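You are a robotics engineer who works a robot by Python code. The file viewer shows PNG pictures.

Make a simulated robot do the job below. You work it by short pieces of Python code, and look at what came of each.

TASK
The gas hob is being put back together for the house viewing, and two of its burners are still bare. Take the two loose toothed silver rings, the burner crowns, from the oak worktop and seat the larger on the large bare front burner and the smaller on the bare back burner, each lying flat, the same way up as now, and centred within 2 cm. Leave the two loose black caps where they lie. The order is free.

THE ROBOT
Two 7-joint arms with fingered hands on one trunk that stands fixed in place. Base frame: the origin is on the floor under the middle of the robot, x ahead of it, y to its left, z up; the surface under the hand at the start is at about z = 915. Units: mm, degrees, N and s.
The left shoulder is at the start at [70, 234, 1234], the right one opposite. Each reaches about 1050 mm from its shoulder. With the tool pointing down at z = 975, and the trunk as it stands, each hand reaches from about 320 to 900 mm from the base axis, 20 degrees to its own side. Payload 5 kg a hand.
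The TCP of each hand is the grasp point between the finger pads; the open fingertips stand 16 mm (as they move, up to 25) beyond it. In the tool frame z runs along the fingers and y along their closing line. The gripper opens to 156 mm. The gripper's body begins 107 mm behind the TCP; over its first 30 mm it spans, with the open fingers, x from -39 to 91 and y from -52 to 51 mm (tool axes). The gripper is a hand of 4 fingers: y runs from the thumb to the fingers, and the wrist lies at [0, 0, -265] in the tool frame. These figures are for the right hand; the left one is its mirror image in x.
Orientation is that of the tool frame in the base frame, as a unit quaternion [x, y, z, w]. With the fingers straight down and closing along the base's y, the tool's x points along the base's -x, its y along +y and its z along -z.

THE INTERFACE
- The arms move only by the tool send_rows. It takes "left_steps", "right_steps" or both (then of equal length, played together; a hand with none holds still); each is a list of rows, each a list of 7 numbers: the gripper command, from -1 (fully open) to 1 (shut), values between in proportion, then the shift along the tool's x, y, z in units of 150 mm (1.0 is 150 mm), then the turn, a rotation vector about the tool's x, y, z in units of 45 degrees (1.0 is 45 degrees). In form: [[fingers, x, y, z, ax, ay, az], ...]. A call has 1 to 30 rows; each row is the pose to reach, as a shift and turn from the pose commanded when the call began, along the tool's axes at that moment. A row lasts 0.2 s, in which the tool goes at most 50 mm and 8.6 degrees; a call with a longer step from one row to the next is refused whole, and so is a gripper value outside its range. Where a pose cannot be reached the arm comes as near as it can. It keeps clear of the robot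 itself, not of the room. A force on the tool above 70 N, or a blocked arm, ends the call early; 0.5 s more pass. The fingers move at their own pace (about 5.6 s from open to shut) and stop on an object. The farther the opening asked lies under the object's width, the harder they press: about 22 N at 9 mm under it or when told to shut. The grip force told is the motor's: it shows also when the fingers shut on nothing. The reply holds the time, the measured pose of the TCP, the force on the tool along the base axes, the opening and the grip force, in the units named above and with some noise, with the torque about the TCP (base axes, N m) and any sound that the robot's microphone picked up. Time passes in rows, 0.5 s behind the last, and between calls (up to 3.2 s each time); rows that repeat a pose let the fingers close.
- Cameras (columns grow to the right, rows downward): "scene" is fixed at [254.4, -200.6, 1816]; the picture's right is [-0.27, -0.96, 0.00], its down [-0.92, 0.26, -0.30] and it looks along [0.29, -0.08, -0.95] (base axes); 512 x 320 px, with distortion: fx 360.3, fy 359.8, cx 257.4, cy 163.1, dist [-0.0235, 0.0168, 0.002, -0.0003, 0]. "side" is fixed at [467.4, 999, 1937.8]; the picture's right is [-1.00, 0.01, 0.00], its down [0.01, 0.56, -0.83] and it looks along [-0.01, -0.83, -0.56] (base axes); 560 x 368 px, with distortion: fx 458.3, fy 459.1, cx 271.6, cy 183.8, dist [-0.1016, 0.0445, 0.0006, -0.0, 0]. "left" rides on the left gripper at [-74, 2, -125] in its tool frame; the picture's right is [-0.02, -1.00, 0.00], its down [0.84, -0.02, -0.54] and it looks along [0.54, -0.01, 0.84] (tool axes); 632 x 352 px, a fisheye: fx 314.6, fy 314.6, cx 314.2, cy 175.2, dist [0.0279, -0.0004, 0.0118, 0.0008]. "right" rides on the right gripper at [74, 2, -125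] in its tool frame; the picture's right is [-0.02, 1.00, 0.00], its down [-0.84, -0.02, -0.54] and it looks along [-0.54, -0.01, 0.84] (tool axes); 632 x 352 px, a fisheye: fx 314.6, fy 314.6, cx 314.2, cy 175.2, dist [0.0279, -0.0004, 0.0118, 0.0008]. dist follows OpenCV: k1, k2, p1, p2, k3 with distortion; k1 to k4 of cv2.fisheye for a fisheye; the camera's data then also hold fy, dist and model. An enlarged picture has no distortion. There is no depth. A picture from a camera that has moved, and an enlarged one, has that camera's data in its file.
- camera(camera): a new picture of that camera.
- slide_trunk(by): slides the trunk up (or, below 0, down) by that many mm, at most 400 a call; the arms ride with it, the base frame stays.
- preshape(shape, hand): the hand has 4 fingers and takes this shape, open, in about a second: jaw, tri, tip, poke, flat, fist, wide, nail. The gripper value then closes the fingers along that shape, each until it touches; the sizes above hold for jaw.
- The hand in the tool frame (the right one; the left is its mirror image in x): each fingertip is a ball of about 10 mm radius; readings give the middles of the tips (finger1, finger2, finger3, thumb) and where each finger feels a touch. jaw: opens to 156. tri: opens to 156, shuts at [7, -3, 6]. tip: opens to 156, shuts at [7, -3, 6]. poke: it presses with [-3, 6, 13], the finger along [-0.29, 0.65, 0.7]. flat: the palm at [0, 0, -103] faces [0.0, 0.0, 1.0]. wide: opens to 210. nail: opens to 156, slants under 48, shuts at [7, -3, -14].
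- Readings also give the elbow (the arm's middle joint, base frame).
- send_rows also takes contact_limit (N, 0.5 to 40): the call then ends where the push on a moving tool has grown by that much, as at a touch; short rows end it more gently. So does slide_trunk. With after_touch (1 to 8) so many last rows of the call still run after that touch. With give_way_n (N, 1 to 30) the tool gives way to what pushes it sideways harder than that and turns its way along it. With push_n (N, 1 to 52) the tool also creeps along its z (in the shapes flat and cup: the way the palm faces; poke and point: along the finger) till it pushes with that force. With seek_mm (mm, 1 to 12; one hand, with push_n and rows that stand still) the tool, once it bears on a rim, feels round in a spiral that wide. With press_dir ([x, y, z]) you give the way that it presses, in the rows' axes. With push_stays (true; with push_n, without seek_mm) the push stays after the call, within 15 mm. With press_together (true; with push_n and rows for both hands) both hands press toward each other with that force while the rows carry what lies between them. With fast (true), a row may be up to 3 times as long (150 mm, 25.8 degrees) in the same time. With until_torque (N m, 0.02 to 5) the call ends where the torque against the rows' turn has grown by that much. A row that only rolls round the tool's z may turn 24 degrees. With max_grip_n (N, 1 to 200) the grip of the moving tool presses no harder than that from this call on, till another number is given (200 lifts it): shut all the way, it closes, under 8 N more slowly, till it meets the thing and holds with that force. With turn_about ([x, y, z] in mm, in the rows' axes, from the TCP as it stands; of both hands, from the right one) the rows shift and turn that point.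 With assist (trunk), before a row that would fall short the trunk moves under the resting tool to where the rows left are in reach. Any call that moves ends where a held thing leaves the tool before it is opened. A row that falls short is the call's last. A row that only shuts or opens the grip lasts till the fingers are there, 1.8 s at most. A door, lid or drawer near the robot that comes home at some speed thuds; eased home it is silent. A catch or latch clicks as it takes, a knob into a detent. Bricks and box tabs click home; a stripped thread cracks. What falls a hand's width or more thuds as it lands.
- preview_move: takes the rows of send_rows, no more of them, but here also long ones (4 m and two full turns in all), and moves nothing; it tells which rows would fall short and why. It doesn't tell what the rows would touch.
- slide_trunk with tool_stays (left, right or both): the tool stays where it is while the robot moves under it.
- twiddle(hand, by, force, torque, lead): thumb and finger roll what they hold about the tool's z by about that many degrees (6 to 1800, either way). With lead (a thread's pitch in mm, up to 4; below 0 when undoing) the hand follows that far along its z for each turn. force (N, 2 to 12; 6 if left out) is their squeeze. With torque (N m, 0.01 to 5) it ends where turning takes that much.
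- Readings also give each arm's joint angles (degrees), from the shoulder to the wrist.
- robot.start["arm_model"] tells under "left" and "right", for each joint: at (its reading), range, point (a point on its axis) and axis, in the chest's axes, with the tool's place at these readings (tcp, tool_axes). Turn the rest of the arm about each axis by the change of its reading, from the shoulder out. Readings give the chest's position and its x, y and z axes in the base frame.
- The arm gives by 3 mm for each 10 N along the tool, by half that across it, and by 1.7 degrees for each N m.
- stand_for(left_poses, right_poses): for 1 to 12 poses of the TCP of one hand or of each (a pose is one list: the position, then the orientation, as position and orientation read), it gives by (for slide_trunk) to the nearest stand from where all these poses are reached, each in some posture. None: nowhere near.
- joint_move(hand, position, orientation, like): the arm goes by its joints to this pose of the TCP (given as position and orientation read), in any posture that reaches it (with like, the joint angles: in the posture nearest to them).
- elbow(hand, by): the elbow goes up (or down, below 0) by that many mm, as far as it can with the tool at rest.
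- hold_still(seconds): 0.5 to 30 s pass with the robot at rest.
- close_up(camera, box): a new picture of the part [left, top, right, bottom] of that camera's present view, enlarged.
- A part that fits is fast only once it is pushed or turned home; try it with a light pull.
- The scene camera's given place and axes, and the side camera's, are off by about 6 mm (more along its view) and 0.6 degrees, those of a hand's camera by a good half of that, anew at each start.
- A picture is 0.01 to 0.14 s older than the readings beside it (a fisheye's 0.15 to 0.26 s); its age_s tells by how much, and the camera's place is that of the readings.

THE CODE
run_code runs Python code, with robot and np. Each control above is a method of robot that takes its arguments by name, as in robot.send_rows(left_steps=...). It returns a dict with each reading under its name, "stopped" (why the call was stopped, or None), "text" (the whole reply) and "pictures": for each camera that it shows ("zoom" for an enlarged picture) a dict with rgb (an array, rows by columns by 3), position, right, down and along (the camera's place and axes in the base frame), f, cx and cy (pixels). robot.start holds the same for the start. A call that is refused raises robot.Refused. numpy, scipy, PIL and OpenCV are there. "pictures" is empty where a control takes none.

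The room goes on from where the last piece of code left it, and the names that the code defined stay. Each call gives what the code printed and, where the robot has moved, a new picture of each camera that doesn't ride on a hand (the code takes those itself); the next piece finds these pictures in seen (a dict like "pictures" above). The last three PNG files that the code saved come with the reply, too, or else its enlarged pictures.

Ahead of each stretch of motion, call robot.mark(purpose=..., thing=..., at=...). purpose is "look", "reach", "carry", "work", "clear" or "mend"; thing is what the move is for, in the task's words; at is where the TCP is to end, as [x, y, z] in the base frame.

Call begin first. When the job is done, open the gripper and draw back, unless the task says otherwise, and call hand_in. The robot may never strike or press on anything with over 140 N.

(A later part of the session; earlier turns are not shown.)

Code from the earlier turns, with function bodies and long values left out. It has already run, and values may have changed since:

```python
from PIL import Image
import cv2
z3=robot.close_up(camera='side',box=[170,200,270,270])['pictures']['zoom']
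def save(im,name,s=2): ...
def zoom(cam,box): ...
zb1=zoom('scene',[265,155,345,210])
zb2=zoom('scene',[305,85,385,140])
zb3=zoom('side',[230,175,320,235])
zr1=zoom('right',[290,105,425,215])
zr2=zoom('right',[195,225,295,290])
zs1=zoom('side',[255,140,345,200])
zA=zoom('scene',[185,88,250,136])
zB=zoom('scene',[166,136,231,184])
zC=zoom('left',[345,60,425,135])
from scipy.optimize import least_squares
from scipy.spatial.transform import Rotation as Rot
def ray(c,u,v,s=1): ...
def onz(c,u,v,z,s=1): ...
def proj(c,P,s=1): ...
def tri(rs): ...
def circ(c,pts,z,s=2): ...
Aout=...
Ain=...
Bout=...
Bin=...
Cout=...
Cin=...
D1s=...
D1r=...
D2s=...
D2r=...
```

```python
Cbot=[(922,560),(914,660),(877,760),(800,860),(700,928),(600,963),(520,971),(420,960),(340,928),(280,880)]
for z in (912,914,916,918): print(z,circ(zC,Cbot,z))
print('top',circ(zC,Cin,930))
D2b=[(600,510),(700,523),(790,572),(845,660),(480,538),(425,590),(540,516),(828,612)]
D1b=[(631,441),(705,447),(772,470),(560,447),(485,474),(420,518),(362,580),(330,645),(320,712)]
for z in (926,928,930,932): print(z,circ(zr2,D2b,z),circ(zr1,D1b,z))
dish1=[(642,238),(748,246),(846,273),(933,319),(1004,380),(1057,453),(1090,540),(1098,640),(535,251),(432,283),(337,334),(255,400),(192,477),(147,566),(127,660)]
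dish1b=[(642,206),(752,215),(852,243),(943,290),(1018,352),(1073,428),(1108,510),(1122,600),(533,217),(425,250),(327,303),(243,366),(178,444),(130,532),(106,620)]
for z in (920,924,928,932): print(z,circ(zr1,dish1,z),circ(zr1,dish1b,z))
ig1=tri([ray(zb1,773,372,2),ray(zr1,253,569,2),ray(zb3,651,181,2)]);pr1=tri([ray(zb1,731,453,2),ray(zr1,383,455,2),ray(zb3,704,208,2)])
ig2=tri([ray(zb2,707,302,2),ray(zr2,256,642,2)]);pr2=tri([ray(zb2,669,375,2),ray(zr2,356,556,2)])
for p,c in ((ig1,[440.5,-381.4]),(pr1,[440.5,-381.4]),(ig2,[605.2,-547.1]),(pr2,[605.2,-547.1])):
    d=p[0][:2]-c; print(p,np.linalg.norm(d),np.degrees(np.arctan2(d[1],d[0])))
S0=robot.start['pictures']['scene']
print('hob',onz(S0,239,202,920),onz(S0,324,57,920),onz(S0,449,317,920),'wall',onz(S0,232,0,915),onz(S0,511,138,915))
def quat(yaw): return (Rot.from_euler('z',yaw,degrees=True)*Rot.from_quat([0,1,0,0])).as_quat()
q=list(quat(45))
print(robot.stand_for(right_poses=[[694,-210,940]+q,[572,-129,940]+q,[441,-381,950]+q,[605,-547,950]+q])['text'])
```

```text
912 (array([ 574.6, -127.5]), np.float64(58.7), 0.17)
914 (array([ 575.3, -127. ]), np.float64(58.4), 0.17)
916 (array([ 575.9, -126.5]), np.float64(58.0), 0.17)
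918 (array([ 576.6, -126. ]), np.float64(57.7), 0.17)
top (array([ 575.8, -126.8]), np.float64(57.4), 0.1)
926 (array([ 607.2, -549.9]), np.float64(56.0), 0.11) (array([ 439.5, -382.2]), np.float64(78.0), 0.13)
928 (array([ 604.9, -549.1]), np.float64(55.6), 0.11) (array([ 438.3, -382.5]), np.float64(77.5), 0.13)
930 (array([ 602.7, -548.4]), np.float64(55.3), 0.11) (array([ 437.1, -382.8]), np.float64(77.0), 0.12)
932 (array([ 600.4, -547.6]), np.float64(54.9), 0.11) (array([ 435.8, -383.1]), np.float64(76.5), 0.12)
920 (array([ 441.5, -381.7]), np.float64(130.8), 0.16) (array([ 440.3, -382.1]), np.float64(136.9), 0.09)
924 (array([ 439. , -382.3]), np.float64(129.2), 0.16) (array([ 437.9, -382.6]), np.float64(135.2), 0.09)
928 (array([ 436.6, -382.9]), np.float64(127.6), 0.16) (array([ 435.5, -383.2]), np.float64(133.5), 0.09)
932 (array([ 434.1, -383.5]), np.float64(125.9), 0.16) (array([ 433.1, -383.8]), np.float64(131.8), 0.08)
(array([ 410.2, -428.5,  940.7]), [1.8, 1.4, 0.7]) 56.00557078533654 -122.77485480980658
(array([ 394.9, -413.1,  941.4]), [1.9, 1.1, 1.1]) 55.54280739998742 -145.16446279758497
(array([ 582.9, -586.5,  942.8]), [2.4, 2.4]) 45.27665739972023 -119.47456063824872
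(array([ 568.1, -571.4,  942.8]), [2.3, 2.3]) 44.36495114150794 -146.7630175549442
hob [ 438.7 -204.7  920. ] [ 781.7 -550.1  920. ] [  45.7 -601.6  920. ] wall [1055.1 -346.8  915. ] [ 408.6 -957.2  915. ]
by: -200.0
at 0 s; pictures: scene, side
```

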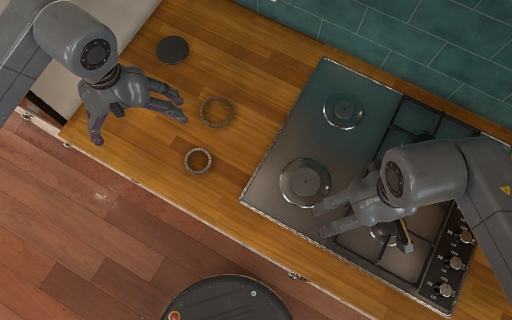

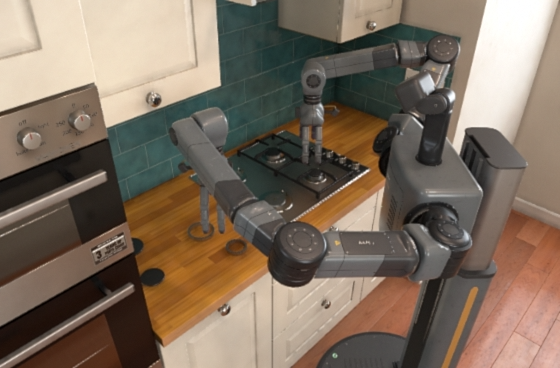

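```python
for p in ([694,-210,940],[572,-129,940],[441,-381,950],[605,-547,950]):
    print(p,[ (yaw,robot.stand_for(right_poses=[p+list(quat(yaw))])['text']) for yaw in (45,-135)], 'L',[ (yaw,robot.stand_for(left_poses=[p+list(quat(yaw))])['text']) for yaw in (45,-135)])
cmd={'left':[np.array([615.2,-45.8,1141.3]),Rot.from_quat([0,1,0,0])],'right':[np.array([315.1,-431.8,1120.5]),Rot.from_quat([0,1,0,0])]}
def mkrows(hand,poses):
    p0,R0_=cmd[hand]; rows=[]
    for g,p,R in poses:
        rows.append([float(g)]+[float(x) for x in R0_.inv().apply(np.array(p)-p0)/150]+[float(x) for x in (R0_.inv()*R).as_rotvec(degrees=True)/45])
    return rows
def RY(yaw): return Rot.from_quat(quat(yaw))
R45=RY(45)
wr=[[500,-330,1080],[694,-210,1010],[694,-210,940],[694,-210,1000],[441,-381,1000],[441,-381,950],[441,-381,1000],[572,-129,1000],[572,-129,940],[572,-129,1000],[605,-547,1000],[605,-547,950],[605,-547,1050]]
wl=[[560,100,1141]]+[[500,220,1141]]*(len(wr)-1)
r=robot.preview_move(right_steps=mkrows('right',[(-1,p,R45) for p in wr]),left_steps=mkrows('left',[(-1,p,RY(0)) for p in wl]))
print(r['text'])
```

```text
[694, -210, 940] [(45, 'by: 0.0'), (-135, 'by: 0.0')] L [(45, 'by: None'), (-135, 'by: None')]
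[572, -129, 940] [(45, 'by: -200.0'), (-135, 'by: -200.0')] L [(45, 'by: 0.0'), (-135, 'by: 0.0')]
[441, -381, 950] [(45, 'by: 0.0'), (-135, 'by: 0.0')] L [(45, 'by: None'), (-135, 'by: None')]
[605, -547, 950] [(45, 'by: 0.0'), (-135, 'by: 0.0')] L [(45, 'by: None'), (-135, 'by: None')]
every row is in reach
left fingertips at the last pose, as now bent (base frame): [[522.0, 308.0, 1136.0], [478.0, 308.0, 1136.0], [478.0, 132.0, 1136.0], [522.0, 132.0, 1136.0]]
right fingertips at the last pose, as now bent (base frame): [[528.0, -500.0, 1044.0], [560.0, -469.0, 1044.0], [683.0, -592.0, 1044.0], [652.0, -623.0, 1044.0]]
at 0 s; pictures: scene, side
```

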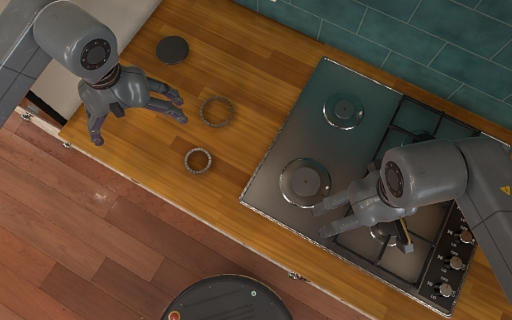

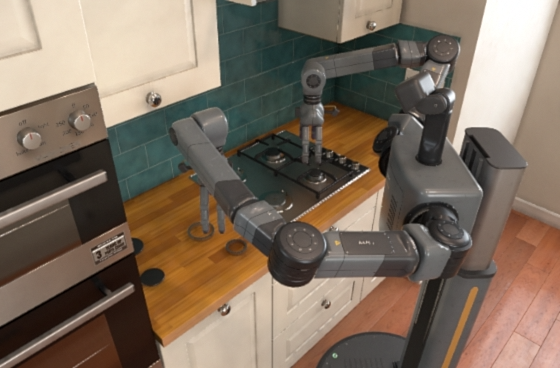

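```python
from scipy.spatial.transform import Slerp
def G(gap): return 1-2*gap/156
def ease(t): 
    t=np.clip(t,0,1); return t*t*(3-2*t)
def bez(pts,n,m=None):
    pts=np.array(pts,float); T=np.linspace(0,1,400)
    def B(t):
        p=pts.copy()
        while len(p)>1: p=p[:-1]*(1-t)+p[1:]*t
        return p[0]
    C=np.array([B(t) for t in T]); s=np.r_[0,np.cumsum(np.linalg.norm(np.diff(C,axis=0),axis=1))]
    u=ease(np.arange(1,n+1)/(m or n))
    return np.array([np.interp(u*s[-1],s,C[:,k]) for k in range(3)]).T,u
def path(hand,via,R1,g,n,m=None):
    p0,R0_=cmd[hand]; P,u=bez([p0]+list(via),n,m)
    sl=Slerp([0,1],Rot.concatenate([R0_,R1]))
    return [(g,P[i],sl(u[i])) for i in range(n)]
def show(r,h='right'):
    print('stopped',r['stopped'],'t',r['time'])
    for k,v in r.items():
        if k.startswith(h): print(' ',k,np.array(v).tolist() if not isinstance(v,str) else v)
def go(right=None,left=None,**kw):
    a={}
    if right: a['right_steps']=mkrows('right',right)
    if left: a['left_steps']=mkrows('left',left)
    r=robot.send_rows(**a,**kw)
    for h,ps in (('right',right),('left',left)):
        if ps:
            if r['stopped'] is None: cmd[h]=[np.array(ps[-1][1],float),ps[-1][2]]
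            else: cmd[h]=[np.array(r[h+'_position'],float),Rot.from_quat(r[h+'_orientation'])]
    return r
tgt=[695,-210,990]
pr=path('right',[[640,-245,1110],tgt],R45,G(108),17)
pl=path('left',[[550,220,1090]],RY(0),-1,17,11)
print(robot.preview_move(right_steps=mkrows('right',pr),left_steps=mkrows('left',pl))['text'])
robot.mark(purpose='reach',thing='the larger burner crown',at=tgt)
r=go(pr,pl); print(r['text'])
H1=robot.camera(camera='right')['pictures']['right']; save(H1['rgb'],'a.png')
def zoom_at(cam,full,P,rad):
    a=np.linspace(0,2*np.pi,24); uv=proj(full,np.array(P)+rad*np.c_[np.cos(a),np.sin(a),0*a])
    h,w=full['rgb'].shape[:2]
    box=[int(max(0,uv[:,0].min())),int(max(0,uv[:,1].min())),int(min(w,uv[:,0].max()+1)),int(min(h,uv[:,1].max()+1))]
    return zoom(cam,box)
zH1=zoom_at('right',H1,[695,-210,925],54); save(zH1['rgb'],'b.png')
rH1=r
```

```text
every row is in reach
left fingertips at the last pose, as now bent (base frame): [[572.0, 308.0, 1085.0], [528.0, 308.0, 1085.0], [528.0, 132.0, 1085.0], [572.0, 132.0, 1085.0]]
right fingertips at the last pose, as now bent (base frame): [[618.0, -163.0, 984.0], [649.0, -132.0, 984.0], [772.0, -255.0, 984.0], [741.0, -286.0, 984.0]]
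time: 3.9
left_position: [549.5, 218.9, 1090.8]
left_orientation: [0.0, 1.0, 0.0, 0.0]
left_contact_force: [-0.3, 0.0, -0.2]
left_moment: [0.01, 0.02, -0.02]
left_finger_gap: 156.1
left_grip_force: 0.1
left_shape: jaw
left_fingertips: [[-21.6, 88.2, 5.8], [21.8, 87.7, 6.3], [21.9, -88.0, 5.8], [-21.9, -87.4, 6.0]]
left_joint angles: [96.0, 60.3, -81.6, 102.1, -84.1, 102.7, -47.3]
left_elbow: [269.4, 522.9, 1261.8]
right_position: [696.2, -210.0, 990.1]
right_orientation: [-0.383, 0.924, 0.001, -0.003]
right_contact_force: [0.0, -0.5, -0.3]
right_moment: [0.01, -0.02, -0.02]
right_finger_gap: 103.2
right_grip_force: 0.0
right_shape: jaw
right_fingertips: [[21.8, 62.8, 6.7], [-22.6, 62.4, 6.4], [-21.6, -63.3, 5.7], [22.4, -62.4, 6.0]]
right_joint angles: [-57.3, 146.8, 39.3, 75.2, -53.8, 70.8, 68.1]
right_elbow: [341.7, -408.5, 1374.6]
left joints allow a turn about the tool's z of: [120.0, -220.0]
right joints allow a turn about the tool's z of: [100.0, -240.0]
trunk travel left (down, up): [-620.0, 320.0]
chest position: [-0.5, -0.6, 1233.6]
chest axes: [[1.0, 0.0, 0.0], [0.0, 1.0, 0.0001], [0.0, -0.0001, 1.0]]
at 4 s; pictures: scene, side, a.png, b.png
```

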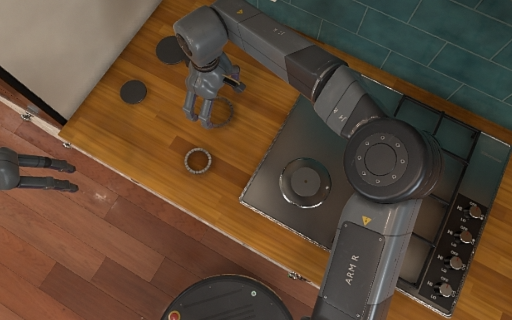

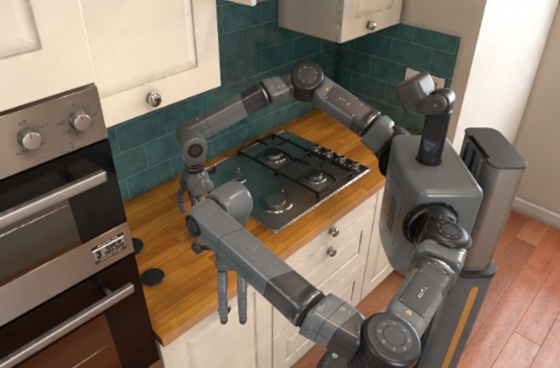

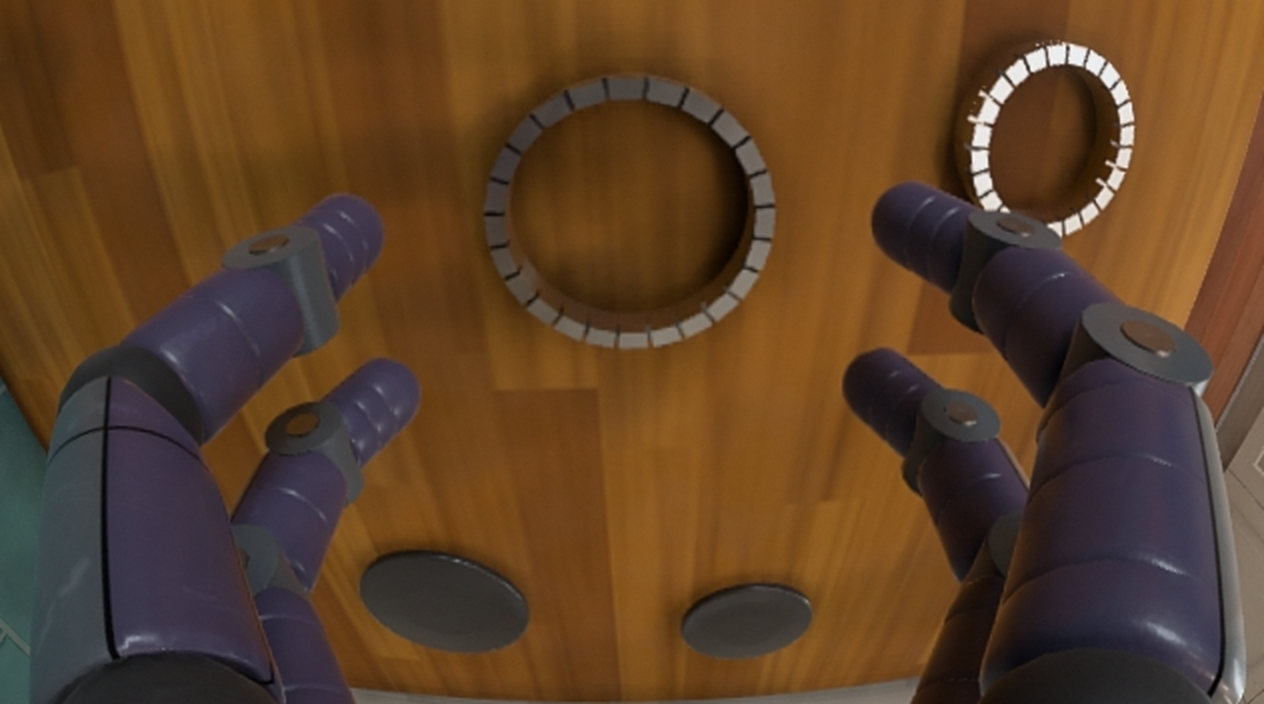

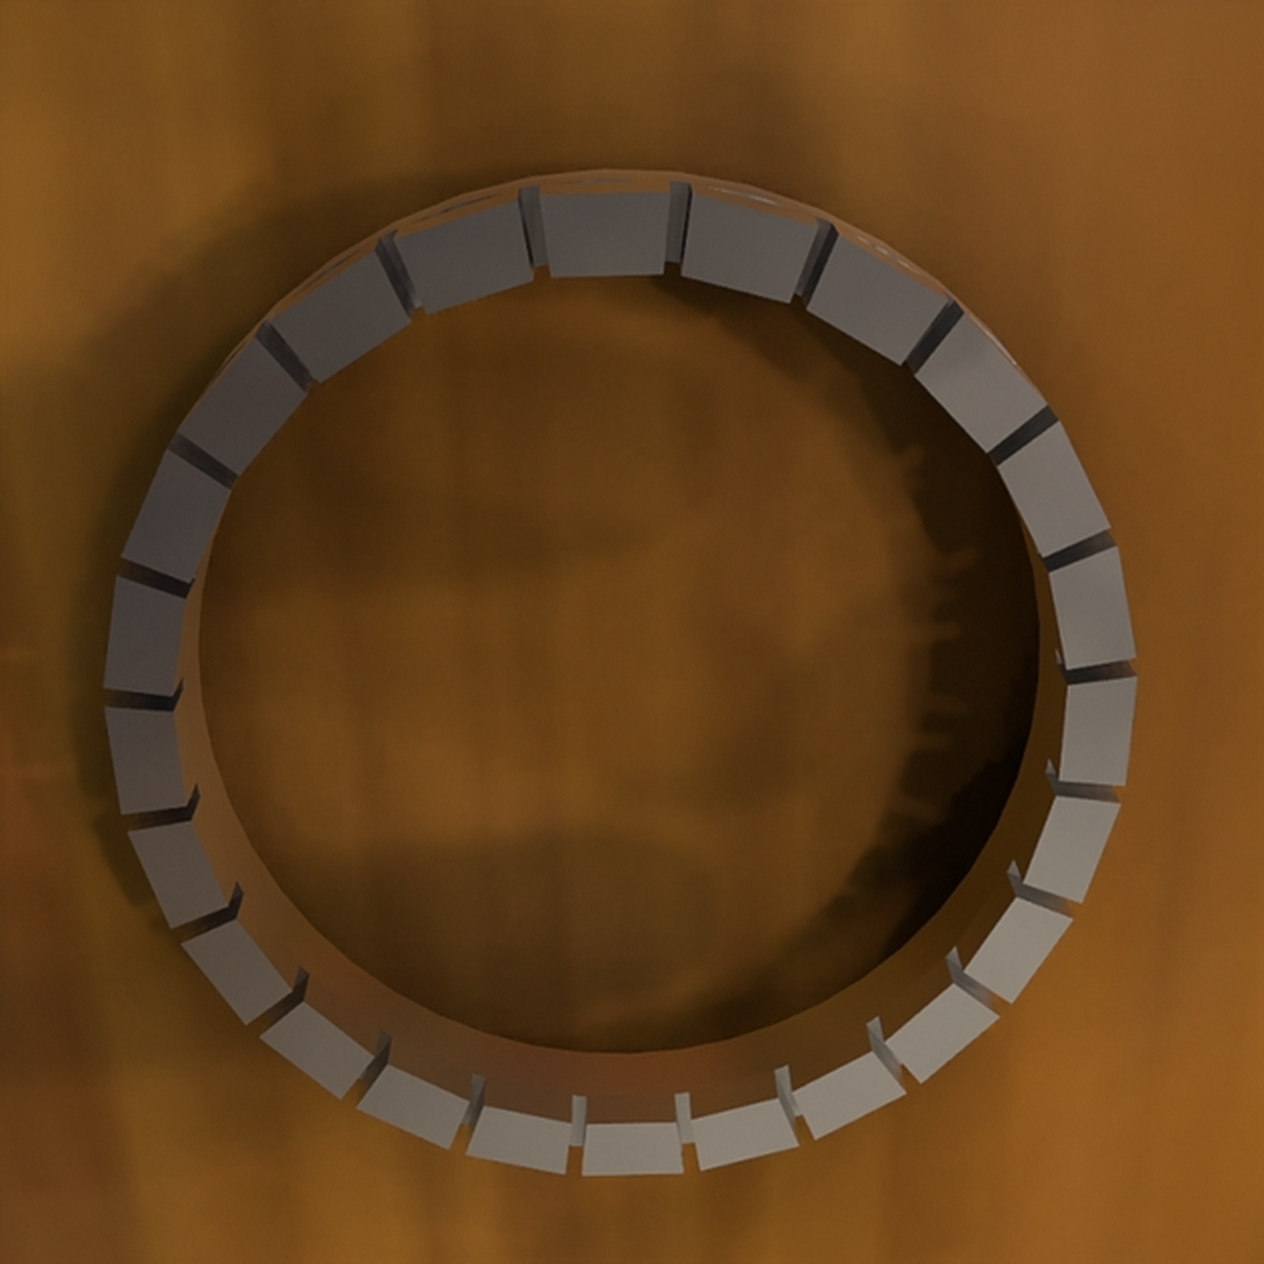

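```python
# outer tooth corners and inner tooth corners
Ho=[(541,194),(670,191),(691,194),(817,224),(837,233),(946,299),(963,313),(1047,404),(1058,421),(1110,527),(1116,546),(1136,657),(1136,676),(1125,785),(1120,804),(1082,903),(1072,919),(1013,1003),(999,1017),(921,1083),(906,1093),(815,1139),(798,1146),(702,1171),(683,1173),(583,1175),(566,1173),(467,1154),(450,1149),(358,1108),(342,1098),(261,1037),(248,1024),(182,944),(172,928),(128,832),(123,815),(105,707),(104,689),(117,576),(122,557),(168,450),(179,432),(257,336),(273,322),(377,249),(396,239),(520,200)]
Hi=[(551,278),(663,274),(682,277),(790,303),(807,311),(902,364),(916,375),(989,453),(998,467),(1043,557),(1049,573),(1067,669),(1067,685),(1060,780),(1056,796),(1024,883),(1016,897),(965,972),(953,984),(884,1043),(871,1052),(792,1094),(776,1100),(693,1121),(676,1123),(587,1125),(570,1123),(484,1106),(468,1101),(386,1063),(372,1055),(301,1000),(290,989),(234,917),(226,904),(189,819),(185,803),(172,710),(172,694),(185,598),(189,581),(230,491),(239,476),(307,396),(320,383),(411,322),(427,314),(533,281)]
Hb=[(198,630),(212,755),(262,878),(340,968),(450,1030),(540,1048),(620,1053),(720,1042),(820,1002),(900,946),(975,857),(1022,755),(1040,640)]
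for z in (926,928,930,932): print(z,circ(zH1,Ho,z),circ(zH1,Hi,z),circ(zH1,Hb,z-14))
def fit3(c,sets,z0,s=2,rfix=None):
    pass
# fingertips against the picture
Rt=Rot.from_quat(rH1['right_orientation']);pt=np.array(rH1['right_position'])
tips=pt+Rt.apply(np.array(rH1['right_fingertips']))
im=cv2.resize(H1['rgb'],None,fx=3,fy=3,interpolation=cv2.INTER_CUBIC)
for t in tips:
    d=t-H1['position'];d/=np.linalg.norm(d);e1=np.cross(d,[1,0,0]);e1/=np.linalg.norm(e1);e2=np.cross(d,e1)
    a=np.linspace(0,2*np.pi,40)
    for u,v in proj(H1,t+10*(np.outer(np.cos(a),e1)+np.outer(np.sin(a),e2)),3): cv2.circle(im,(int(round(u)),int(round(v))),1,(0,255,0),-1)
a=np.linspace(0,2*np.pi,60)
for u,v in proj(H1,np.array([573,-128.5,929])+34.6*np.c_[np.cos(a),np.sin(a),0*a],3): cv2.circle(im,(int(round(u)),int(round(v))),1,(0,255,0),-1)
Image.fromarray(im[:800,350:1800]).save('a.png')
zH1s=zoom_at('right',H1,[573,-128.5,925],45); save(zH1s['rgb'],'b.png')
zs2=zoom('side',[212,160,308,224]); save(zs2['rgb'],'c.png')
print({a:b for a,b in H1.items() if a!='rgb'})
```

```text
926 (array([ 696.4, -210.1]), np.float64(93.8), 0.06) (array([ 696.4, -210.1]), np.float64(81.6), 0.07) (array([ 696.7, -210.6]), np.float64(81.4), 0.41)
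928 (array([ 695.8, -210.7]), np.float64(92.8), 0.06) (array([ 695.9, -210.7]), np.float64(80.7), 0.07) (array([ 696.2, -211.1]), np.float64(80.6), 0.4)
930 (array([ 695.2, -211.2]), np.float64(91.8), 0.06) (array([ 695.3, -211.2]), np.float64(79.9), 0.07) (array([ 695.6, -211.6]), np.float64(79.8), 0.4)
932 (array([ 694.7, -211.8]), np.float64(90.8), 0.06) (array([ 694.8, -211.8]), np.float64(79.0), 0.07) (array([ 695.1, -212.1]), np.float64(79.0), 0.39)
{'position': array([ 643.9, -262.3, 1114.3]), 'right': array([-0.7,  0.7,  0. ]), 'down': array([0.6, 0.6, 0.5]), 'along': array([ 0.4,  0.4, -0.8]), 'f': 314.6, 'cx': 314.2, 'cy': 175.2, 'fy': 314.6, 'dist': array([ 0., -0.,  0.,  0.]), 'model': 'fisheye', 'age_s': 0.172}
at 4 s; pictures: a.png, b.png, c.png
```

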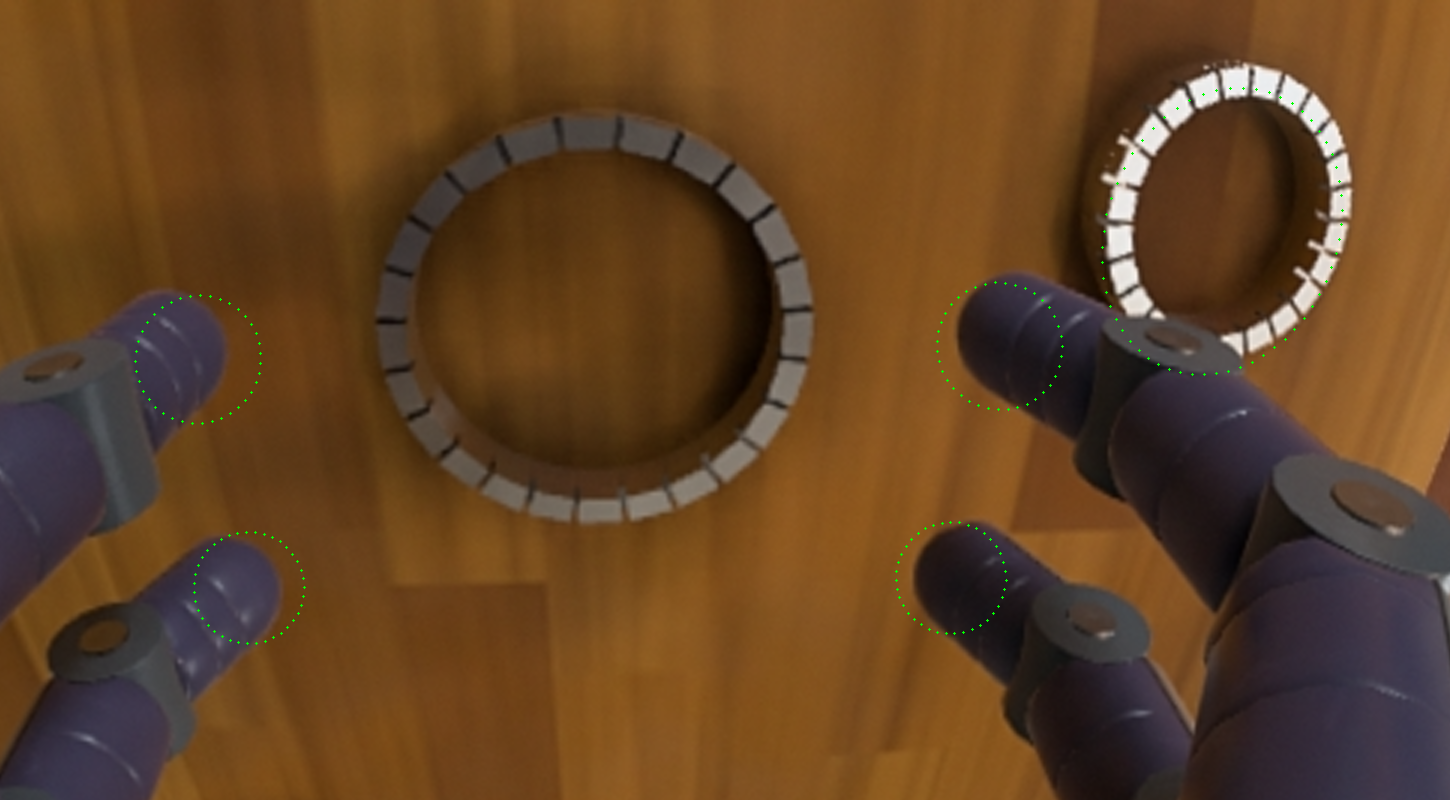

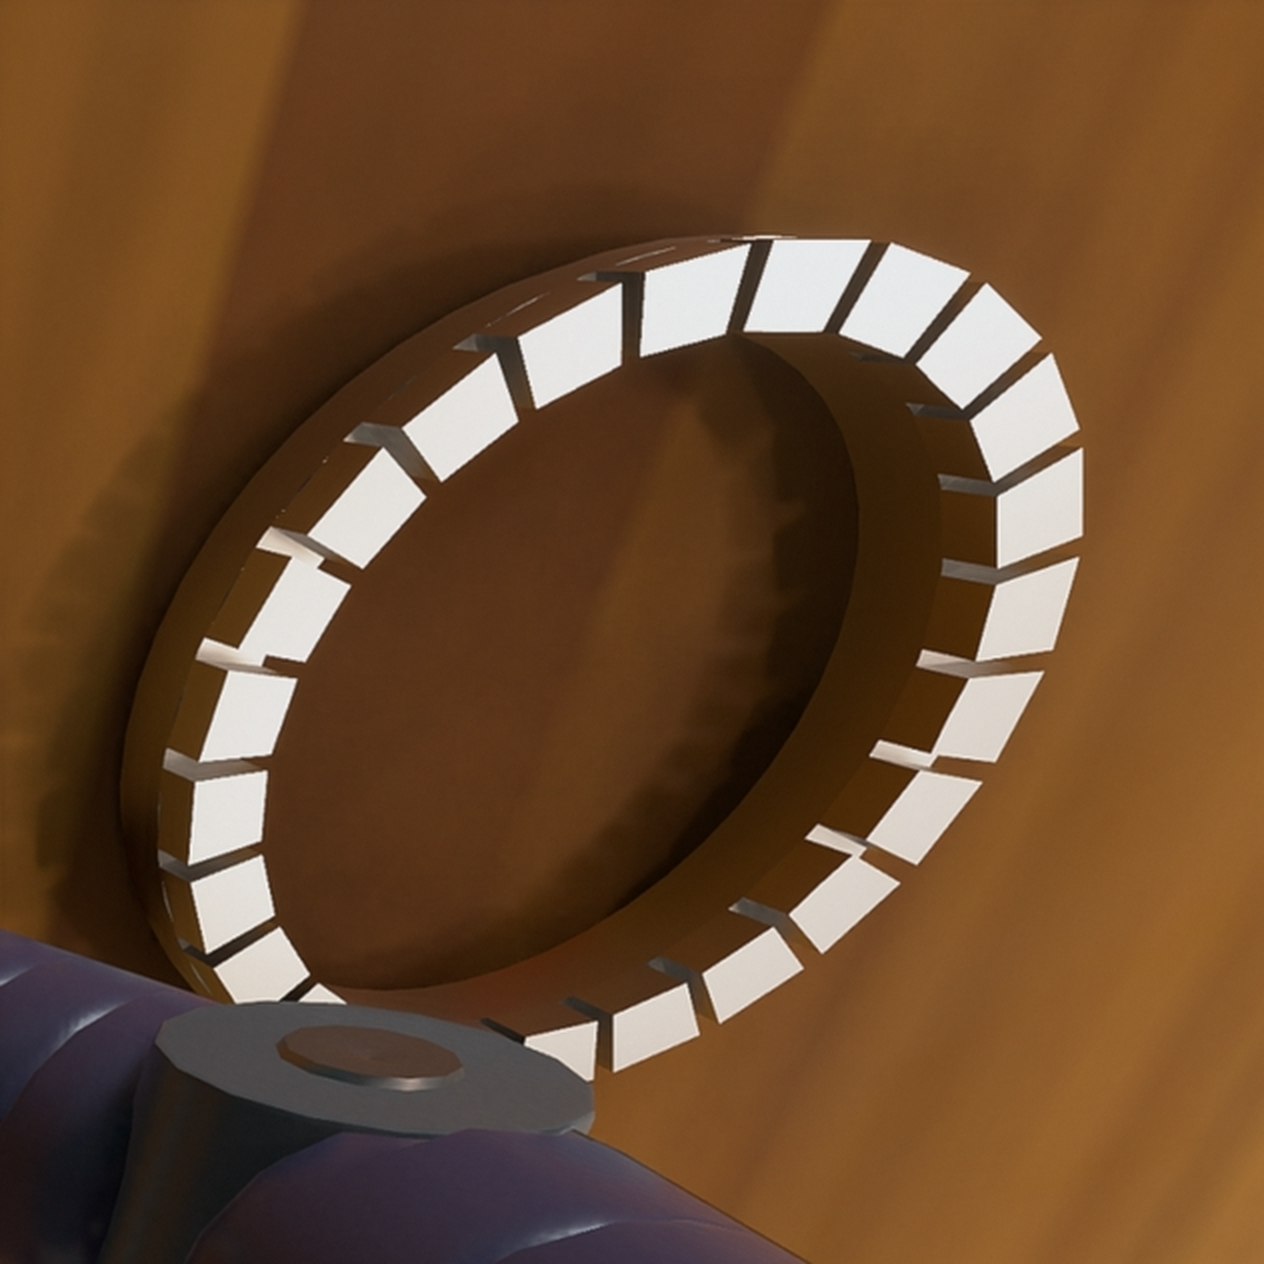

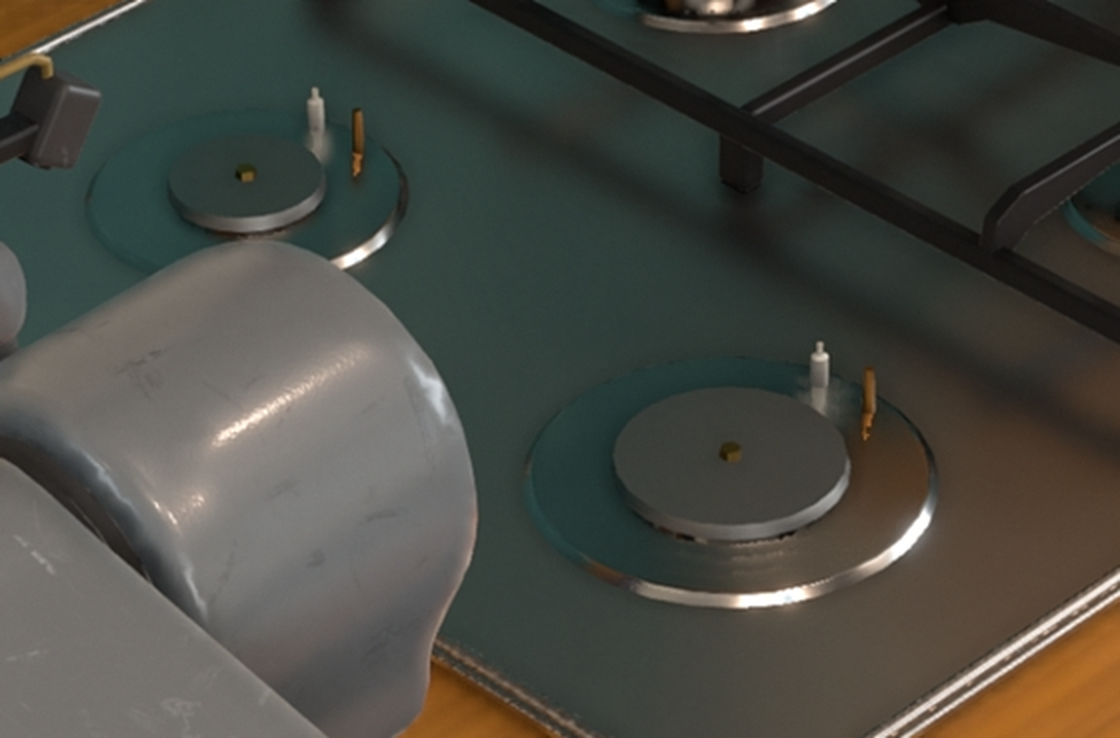

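```python
r=robot.camera(camera='right'); print(r['text']); H1b=r['pictures']['right']
def overlay_tips(H,rr,name):
    Rt=Rot.from_quat(rr['right_orientation']);pt=np.array(rr['right_position'])
    tips=pt+Rt.apply(np.array(rr['right_fingertips']))
    im=cv2.resize(H['rgb'],None,fx=3,fy=3,interpolation=cv2.INTER_CUBIC)
    for t in tips:
        d=t-H['position'];d/=np.linalg.norm(d);e1=np.cross(d,[1,0,0]);e1/=np.linalg.norm(e1);e2=np.cross(d,e1)
        a=np.linspace(0,2*np.pi,40)
        for u,v in proj(H,t+10*(np.outer(np.cos(a),e1)+np.outer(np.sin(a),e2)),3): cv2.circle(im,(int(round(u)),int(round(v))),1,(0,255,0),-1)
    Image.fromarray(im[:800,350:1800]).save(name)
overlay_tips(H1b,r if 'right_fingertips' in r else rH1,'a.png')
zH1b=zoom_at('right',H1,[695,-210,925],54); save(zH1b['rgb'],'b.png')
np.set_printoptions(precision=4)
for z in (H1,zH1,zH1s,H1b,zH1b): print({a:b for a,b in z.items() if a not in('rgb','dist')})
np.set_printoptions(precision=1)
```

```text
taken
{'position': array([ 643.9, -262.3, 1114.3]), 'right': array([-0.6924,  0.7216,  0.0037]), 'down': array([0.6077, 0.5803, 0.5421]), 'along': array([ 0.3891,  0.3776, -0.8402]), 'f': 314.6, 'cx': 314.2, 'cy': 175.2, 'fy': 314.6, 'model': 'fisheye', 'age_s': 0.172}
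{'position': array([ 643.9, -262.3, 1114.3]), 'right': array([-0.6924,  0.7216,  0.0037]), 'down': array([0.6077, 0.5803, 0.5421]), 'along': array([ 0.3891,  0.3776, -0.8402]), 'f': 1081.5, 'cx': 306.7, 'cy': 590.5, 'age_s': 0.172}
{'position': array([ 643.9, -262.3, 1114.3]), 'right': array([-0.6924,  0.7216,  0.0037]), 'down': array([0.6077, 0.5803, 0.5421]), 'along': array([ 0.3891,  0.3776, -0.8402]), 'f': 1018.4, 'cx': -536.6, 'cy': 757.6, 'age_s': 0.172}
{'position': array([ 643.9, -262.3, 1114.3]), 'right': array([-0.6924,  0.7216,  0.0037]), 'down': array([0.6077, 0.5803, 0.5421]), 'along': array([ 0.3891,  0.3776, -0.8402]), 'f': 314.6, 'cx': 314.2, 'cy': 175.2, 'fy': 314.6, 'model': 'fisheye', 'age_s': 0.172}
{'position': array([ 643.9, -262.3, 1114.3]), 'right': array([-0.6924,  0.7216,  0.0037]), 'down': array([0.6077, 0.5803, 0.5421]), 'along': array([ 0.3891,  0.3776, -0.8402]), 'f': 1081.5, 'cx': 306.7, 'cy': 590.5, 'age_s': 0.172}
at 4 s; pictures: a.png, b.png
```

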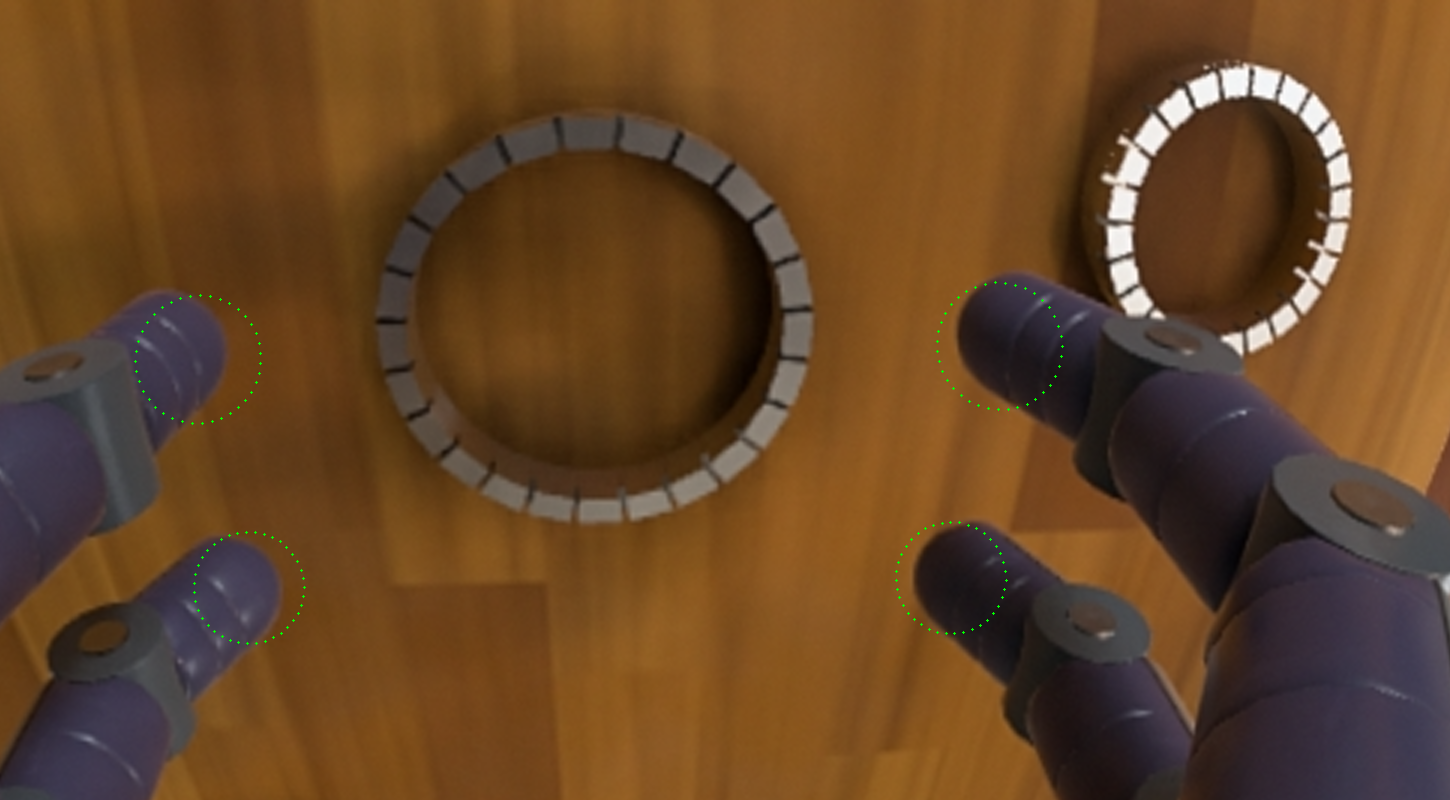

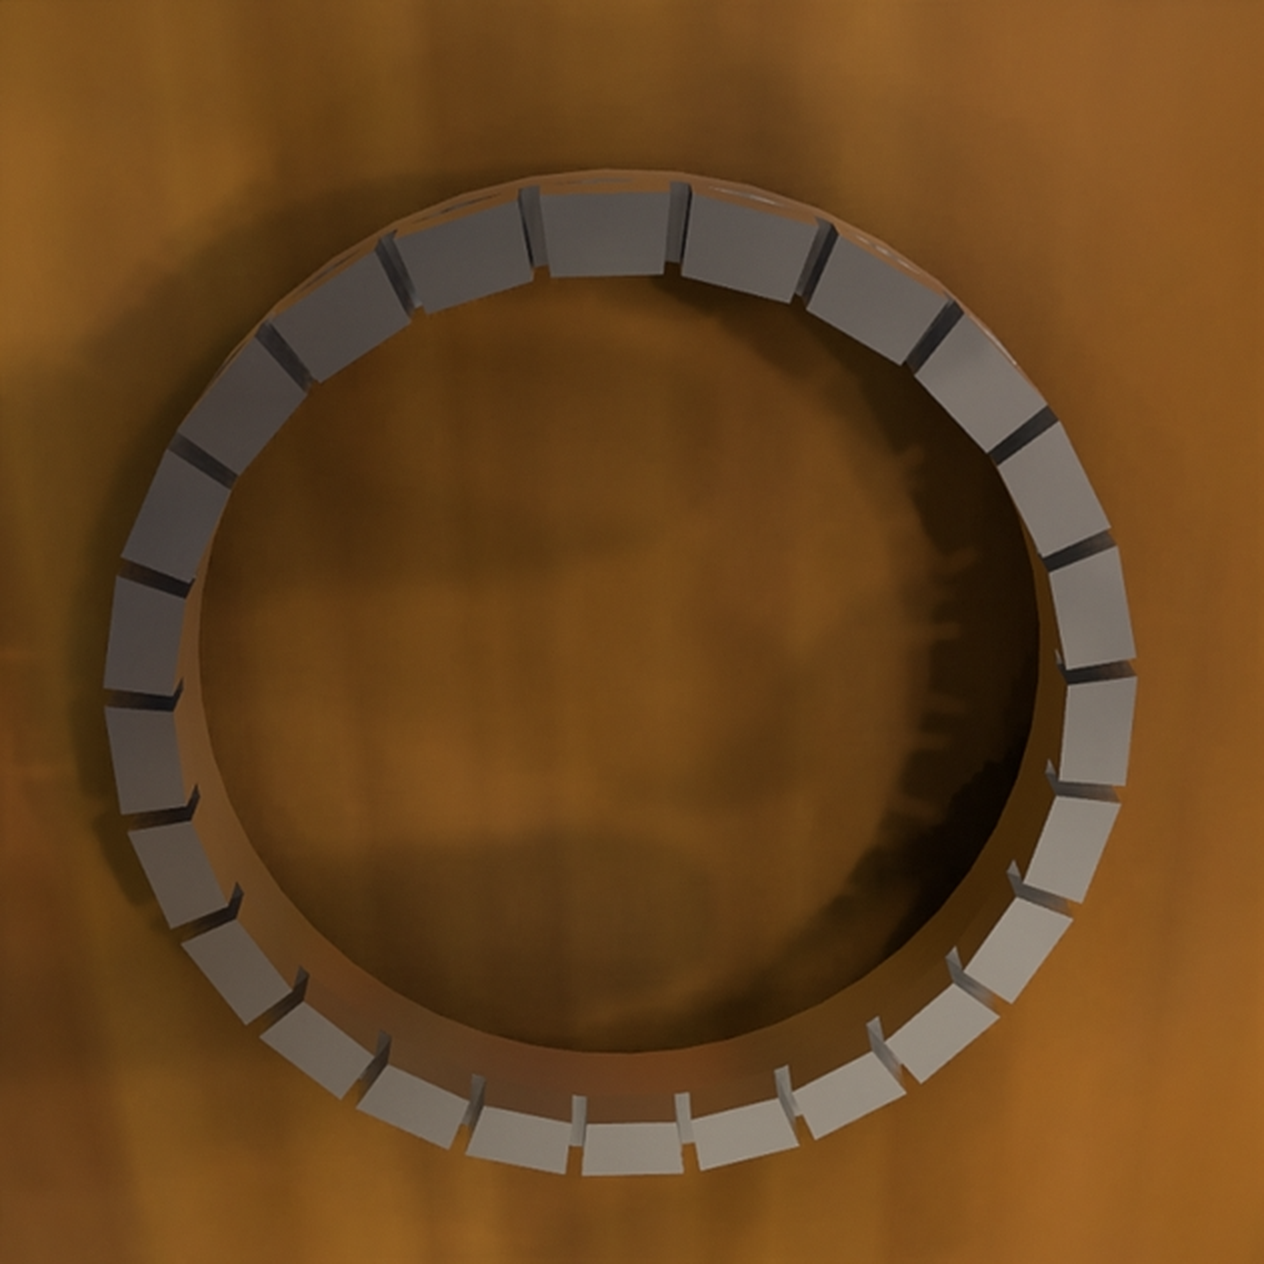

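```python
So=[(645,273),(751,243),(773,240),(869,240),(890,243),(970,274),(986,284),(1042,338),(1052,354),(1079,429),(1082,449),(1082,535),(1079,557),(1053,648),(1043,672),(996,761),(982,783),(917,865),(900,883),(823,953),(802,968),(720,1023),(698,1035),(613,1070),(214,967),(207,953),(191,882),(190,864),(195,782),(200,761),(229,670),(238,649),(293,558),(308,535),(384,448),(403,427),(497,353),(519,337),(621,283)]
So=So
R0tool=(np.array(robot.start['right_position']),Rot.from_quat(robot.start['right_orientation']))
obs=[] # (camname, viewid, pic, kind, feature, pts, sigma_mm)
obs+=[('scene',None,zA,'c','Ao',Aout,.5),('scene',None,zB,'c','Bo',Bout,.4),('left','L0',zC,'c','Bo',Cout,.2),
      ('right','H1',zH1,'c','Ao',Ho[::3],.15),('right','H1',zH1s,'c','Bo',So[::2],.15),
      ('scene',None,zb1,'c','D1',D1s,.4),('scene',None,zb2,'c','D2',D2s,.4),('right','R0',zr1,'c','D1',D1r,.3),('right','R0',zr2,'c','D2',D2r,.35),
      ('scene',None,zb1,'p','J1',[(520,305)],.4),('right','R0',zr1,'p','J1',[(620,737)],.3),('side',None,zb3,'p','J1',[(556,291)],.6),
      ('scene',None,zb2,'p','J2',[(507,275)],.4),('right','R0',zr2,'p','J2',[(618,713)],.3),('side',None,zs2,'p','J2',[(246,169)],.6),
      ('scene',None,zb1,'p','I1',[(773,372)],.5),('right','R0',zr1,'p','I1',[(253,569)],.3),('side',None,zb3,'p','I1',[(651,181)],.6),
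      ('scene',None,zb2,'p','I2',[(707,302)],.5),('right','R0',zr2,'p','I2',[(256,642)],.3),('side',None,zs2,'p','I2',[(315,89)],.6),
      ('side',None,z3,'c','Bo',[(2*u+.5,2*v+.5) for u,v in [(310,243),(423,238),(366,203),(367,278)]],.8),
      ('side',None,z3,'c','Ao',[(2*u+.5,2*v+.5) for u,v in [(110,162),(253,156),(172,114),(183,204)]],.8)]
def bundle(obs,feat0,extra=None,verbose=True):
    names={};x0=[]
    def add(n,v): names[n]=slice(len(x0),len(x0)+len(v)); x0.extend(v)
    for c in ('scene','side','left','right'): add(c,[0]*6)
    views=sorted({o[1] for o in obs if o[1]})
    for v in views: add('v'+v,[0]*6)
    for k,v in feat0.items(): add(k,v)
    pre=[]
    for cam,vid,pic,kind,f,pts,sg in obs:
        M=np.array([pic['right'],pic['down'],pic['along']]).T
        d=np.array([ray(pic,u,v,2)[1] for u,v in pts])@np.linalg.inv(M).T
        pre.append((M,d))
    def F(x,f):
        if f in('J1','J2'): return np.r_[x[names['D'+f[1]]][:2],x[names['D'+f[1]]][2]+x[names['jh']]]
        return x[names[f]]
    def res(x):
        out=[]
        for c in ('scene','side'): out+=list(x[names[c]]/[4,4,8,.4,.4,.4])
        for c in ('left','right'): out+=list(x[names[c]]/[2.2,2.2,4,.22,.22,.22])
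        for v in views: out+=list(x[names['v'+v]]/[.4,.4,.4,.08,.08,.08])
        for (cam,vid,pic,kind,f,pts,sg),(M,d) in zip(obs,pre):
            e=x[names[cam]]+(x[names['v'+vid]] if vid else 0)
            o=np.array(pic['position'])+M@e[:3]; D=Rot.from_rotvec(e[3:],degrees=True).apply(d)@M.T
            q=F(x,f)
            if kind=='c':
                P=o+D*((q[2]-o[2])/D[:,2])[:,None]; out+=list((np.linalg.norm(P[:,:2]-q[:2],axis=1)-q[3])/sg)
            else: out+=list(np.cross(q[:3]-o,D[0])/sg)
        out.append((x[names['D1']][2]-x[names['D2']][2])/.2); out.append((x[names['Ao']][2]-x[names['Bo']][2])/.3)
        if extra: out+=extra(lambda n:x[names[n]])
        return np.array(out)
    s=least_squares(res,np.array(x0,float),loss='soft_l1',f_scale=2)
    sd=np.sqrt(np.diag(np.linalg.pinv(s.jac.T@s.jac)))
    if verbose:
        print('rms',np.sqrt(np.mean(s.fun**2)))
        for n,sl in names.items(): print(n,np.round(s.x[sl],2).tolist(),'+-',np.round(sd[sl],2).tolist())
    return {n:s.x[sl] for n,sl in names.items()}
feat0=dict(Ao=[695,-211,930,45],Bo=[572,-129,930,35],D1=[441,-381,930,37],D2=[605,-547,930,27],jh=[3],I1=[410,-428,941],I2=[583,-586,942])
sol=bundle(obs,feat0)
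```

```text
rms 0.6908181924574343
scene [1.98, 0.83, -9.13, 0.04, -0.13, -0.21] +- [3.01, 3.09, 3.16, 0.18, 0.18, 0.15]
side [-1.62, 0.51, -3.34, -0.03, -0.02, -0.11] +- [3.49, 3.24, 4.99, 0.12, 0.14, 0.19]
left [0.26, 1.69, 1.79, 0.02, 0.0, 0.02] +- [1.43, 1.88, 2.22, 0.19, 0.19, 0.21]
right [0.08, 0.52, 5.88, -0.02, 0.02, 0.04] +- [1.67, 1.61, 2.33, 0.12, 0.13, 0.14]
vH1 [-0.02, 0.08, -0.1, -0.02, -0.01, 0.08] +- [0.39, 0.39, 0.39, 0.07, 0.08, 0.08]
vL0 [0.01, 0.05, 0.02, 0.0, 0.0, 0.0] +- [0.4, 0.4, 0.4, 0.08, 0.08, 0.08]
vR0 [0.03, -0.06, 0.15, 0.02, 0.01, -0.08] +- [0.39, 0.39, 0.4, 0.07, 0.08, 0.08]
Ao [697.56, -208.73, 926.38, 45.68] +- [1.68, 1.54, 2.57, 0.21]
Bo [572.32, -128.11, 926.0, 34.94] +- [1.36, 1.24, 2.55, 0.13]
D1 [441.77, -382.5, 928.69, 37.69] +- [1.54, 1.74, 2.95, 0.16]
D2 [608.42, -548.53, 928.64, 26.95] +- [2.1, 2.47, 2.96, 0.14]
jh [2.84] +- [0.32]
I1 [411.42, -429.45, 939.15] +- [1.63, 1.87, 2.99]
I2 [585.85, -588.06, 939.31] +- [2.15, 2.61, 3.0]
at 4 s; pictures: none, as the robot has not moved
```

```python
robot.mark(purpose='reach',thing='the larger burner crown',at=[697,-209,932])
r=go(path('right',[[696.5,-209.3,938]],R45,G(100),4)); show(r)
ps=[(G(100),[696.5,-209.3,z],R45) for z in np.arange(936.5,925,-1.5)]
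r=go(ps,contact_limit=3); print(r['text'])
rT=r
H2=robot.camera(camera='right')['pictures']['right']; overlay_tips(H2,r,'a.png')
```

```text
stopped None t 5.1
  right_position [696.1, -208.3, 937.4]
  right_orientation [-0.383, 0.924, 0.001, -0.002]
  right_contact_force [-0.8, 0.3, 0.0]
  right_moment [0.02, -0.01, -0.03]
  right_finger_gap 98.6
  right_grip_force 0.1
  right_shape jaw
  right_fingertips [[21.3, 58.8, 5.1], [-22.1, 58.7, 5.8], [-21.5, -59.4, 6.3], [21.8, -58.9, 6.2]]
Traceback (most recent call last):
  File "code13", line 3, in <module>
    r=go(path('right',[[696.5,-209.3,938]],R45,G(100),4)); show(r)
                                                           ~~~~^^^
  File "code9", line 22, in show
    if k.startswith(h): print(' ',k,np.array(v).tolist() if not isinstance(v,str) else v)
                                    ~~~~~~~~^^^
ValueError: setting an array element with a sequence. The requested array has an inhomogeneous shape after 1 dimensions. The detected shape was (4,) + inhomogeneous part.
at 5 s; pictures: scene, side
```

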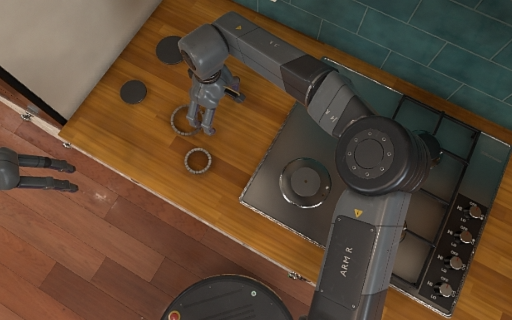

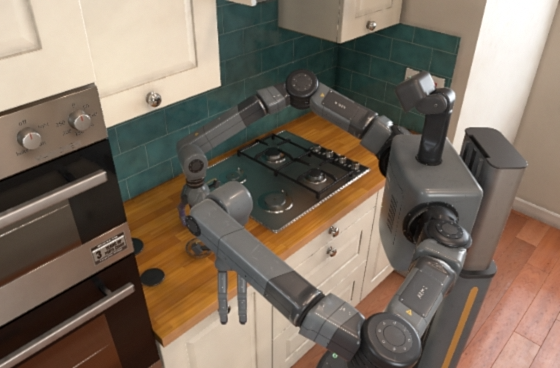

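```python
print(r['text']); rD=r
H2=robot.camera(camera='right')['pictures']['right']; save(H2['rgb'],'a.png')
zq=zoom('scene',[130,60,260,180]); save(zq['rgb'],'b.png')
zq2=zoom('side',[140,190,250,290]); save(zq2['rgb'],'c.png')
```

```text
time: 5.1
left_position: [549.6, 219.2, 1090.5]
left_orientation: [0.0, 1.0, 0.0, 0.0]
left_contact_force: [-1.2, -0.5, -0.3]
left_moment: [0.01, 0.03, 0.02]
left_finger_gap: 156.1
left_grip_force: 0.0
left_shape: jaw
left_fingertips: [[-21.6, 88.2, 5.8], [21.8, 87.7, 6.3], [21.9, -88.0, 5.8], [-21.9, -87.4, 6.0]]
left_joint angles: [95.9, 60.3, -81.7, 102.2, -84.2, 102.5, -47.3]
left_elbow: [269.0, 523.5, 1259.9]
right_position: [696.1, -208.3, 937.4]
right_orientation: [-0.383, 0.924, 0.001, -0.002]
right_contact_force: [-0.8, 0.3, 0.0]
right_moment: [0.02, -0.01, -0.03]
right_finger_gap: 98.6
right_grip_force: 0.1
right_shape: jaw
right_fingertips: [[21.3, 58.8, 5.1], [-22.1, 58.7, 5.8], [-21.5, -59.4, 6.3], [21.8, -58.9, 6.2]]
right_touch: [-, [-15.5, 58.4, 13.4], -, -]
right_joint angles: [-63.0, 146.8, 40.7, 74.3, -56.6, 67.1, 69.1]
right_elbow: [354.7, -408.0, 1349.8]
right joints allow a turn about the tool's z of: [100.0, -240.0]
trunk travel left (down, up): [-620.0, 320.0]
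chest position: [0.3, 0.1, 1234.7]
chest axes: [[1.0, 0.0, -0.0001], [0.0, 1.0, -0.0001], [0.0001, 0.0001, 1.0]]
at 5 s; pictures: a.png, b.png, c.png
```

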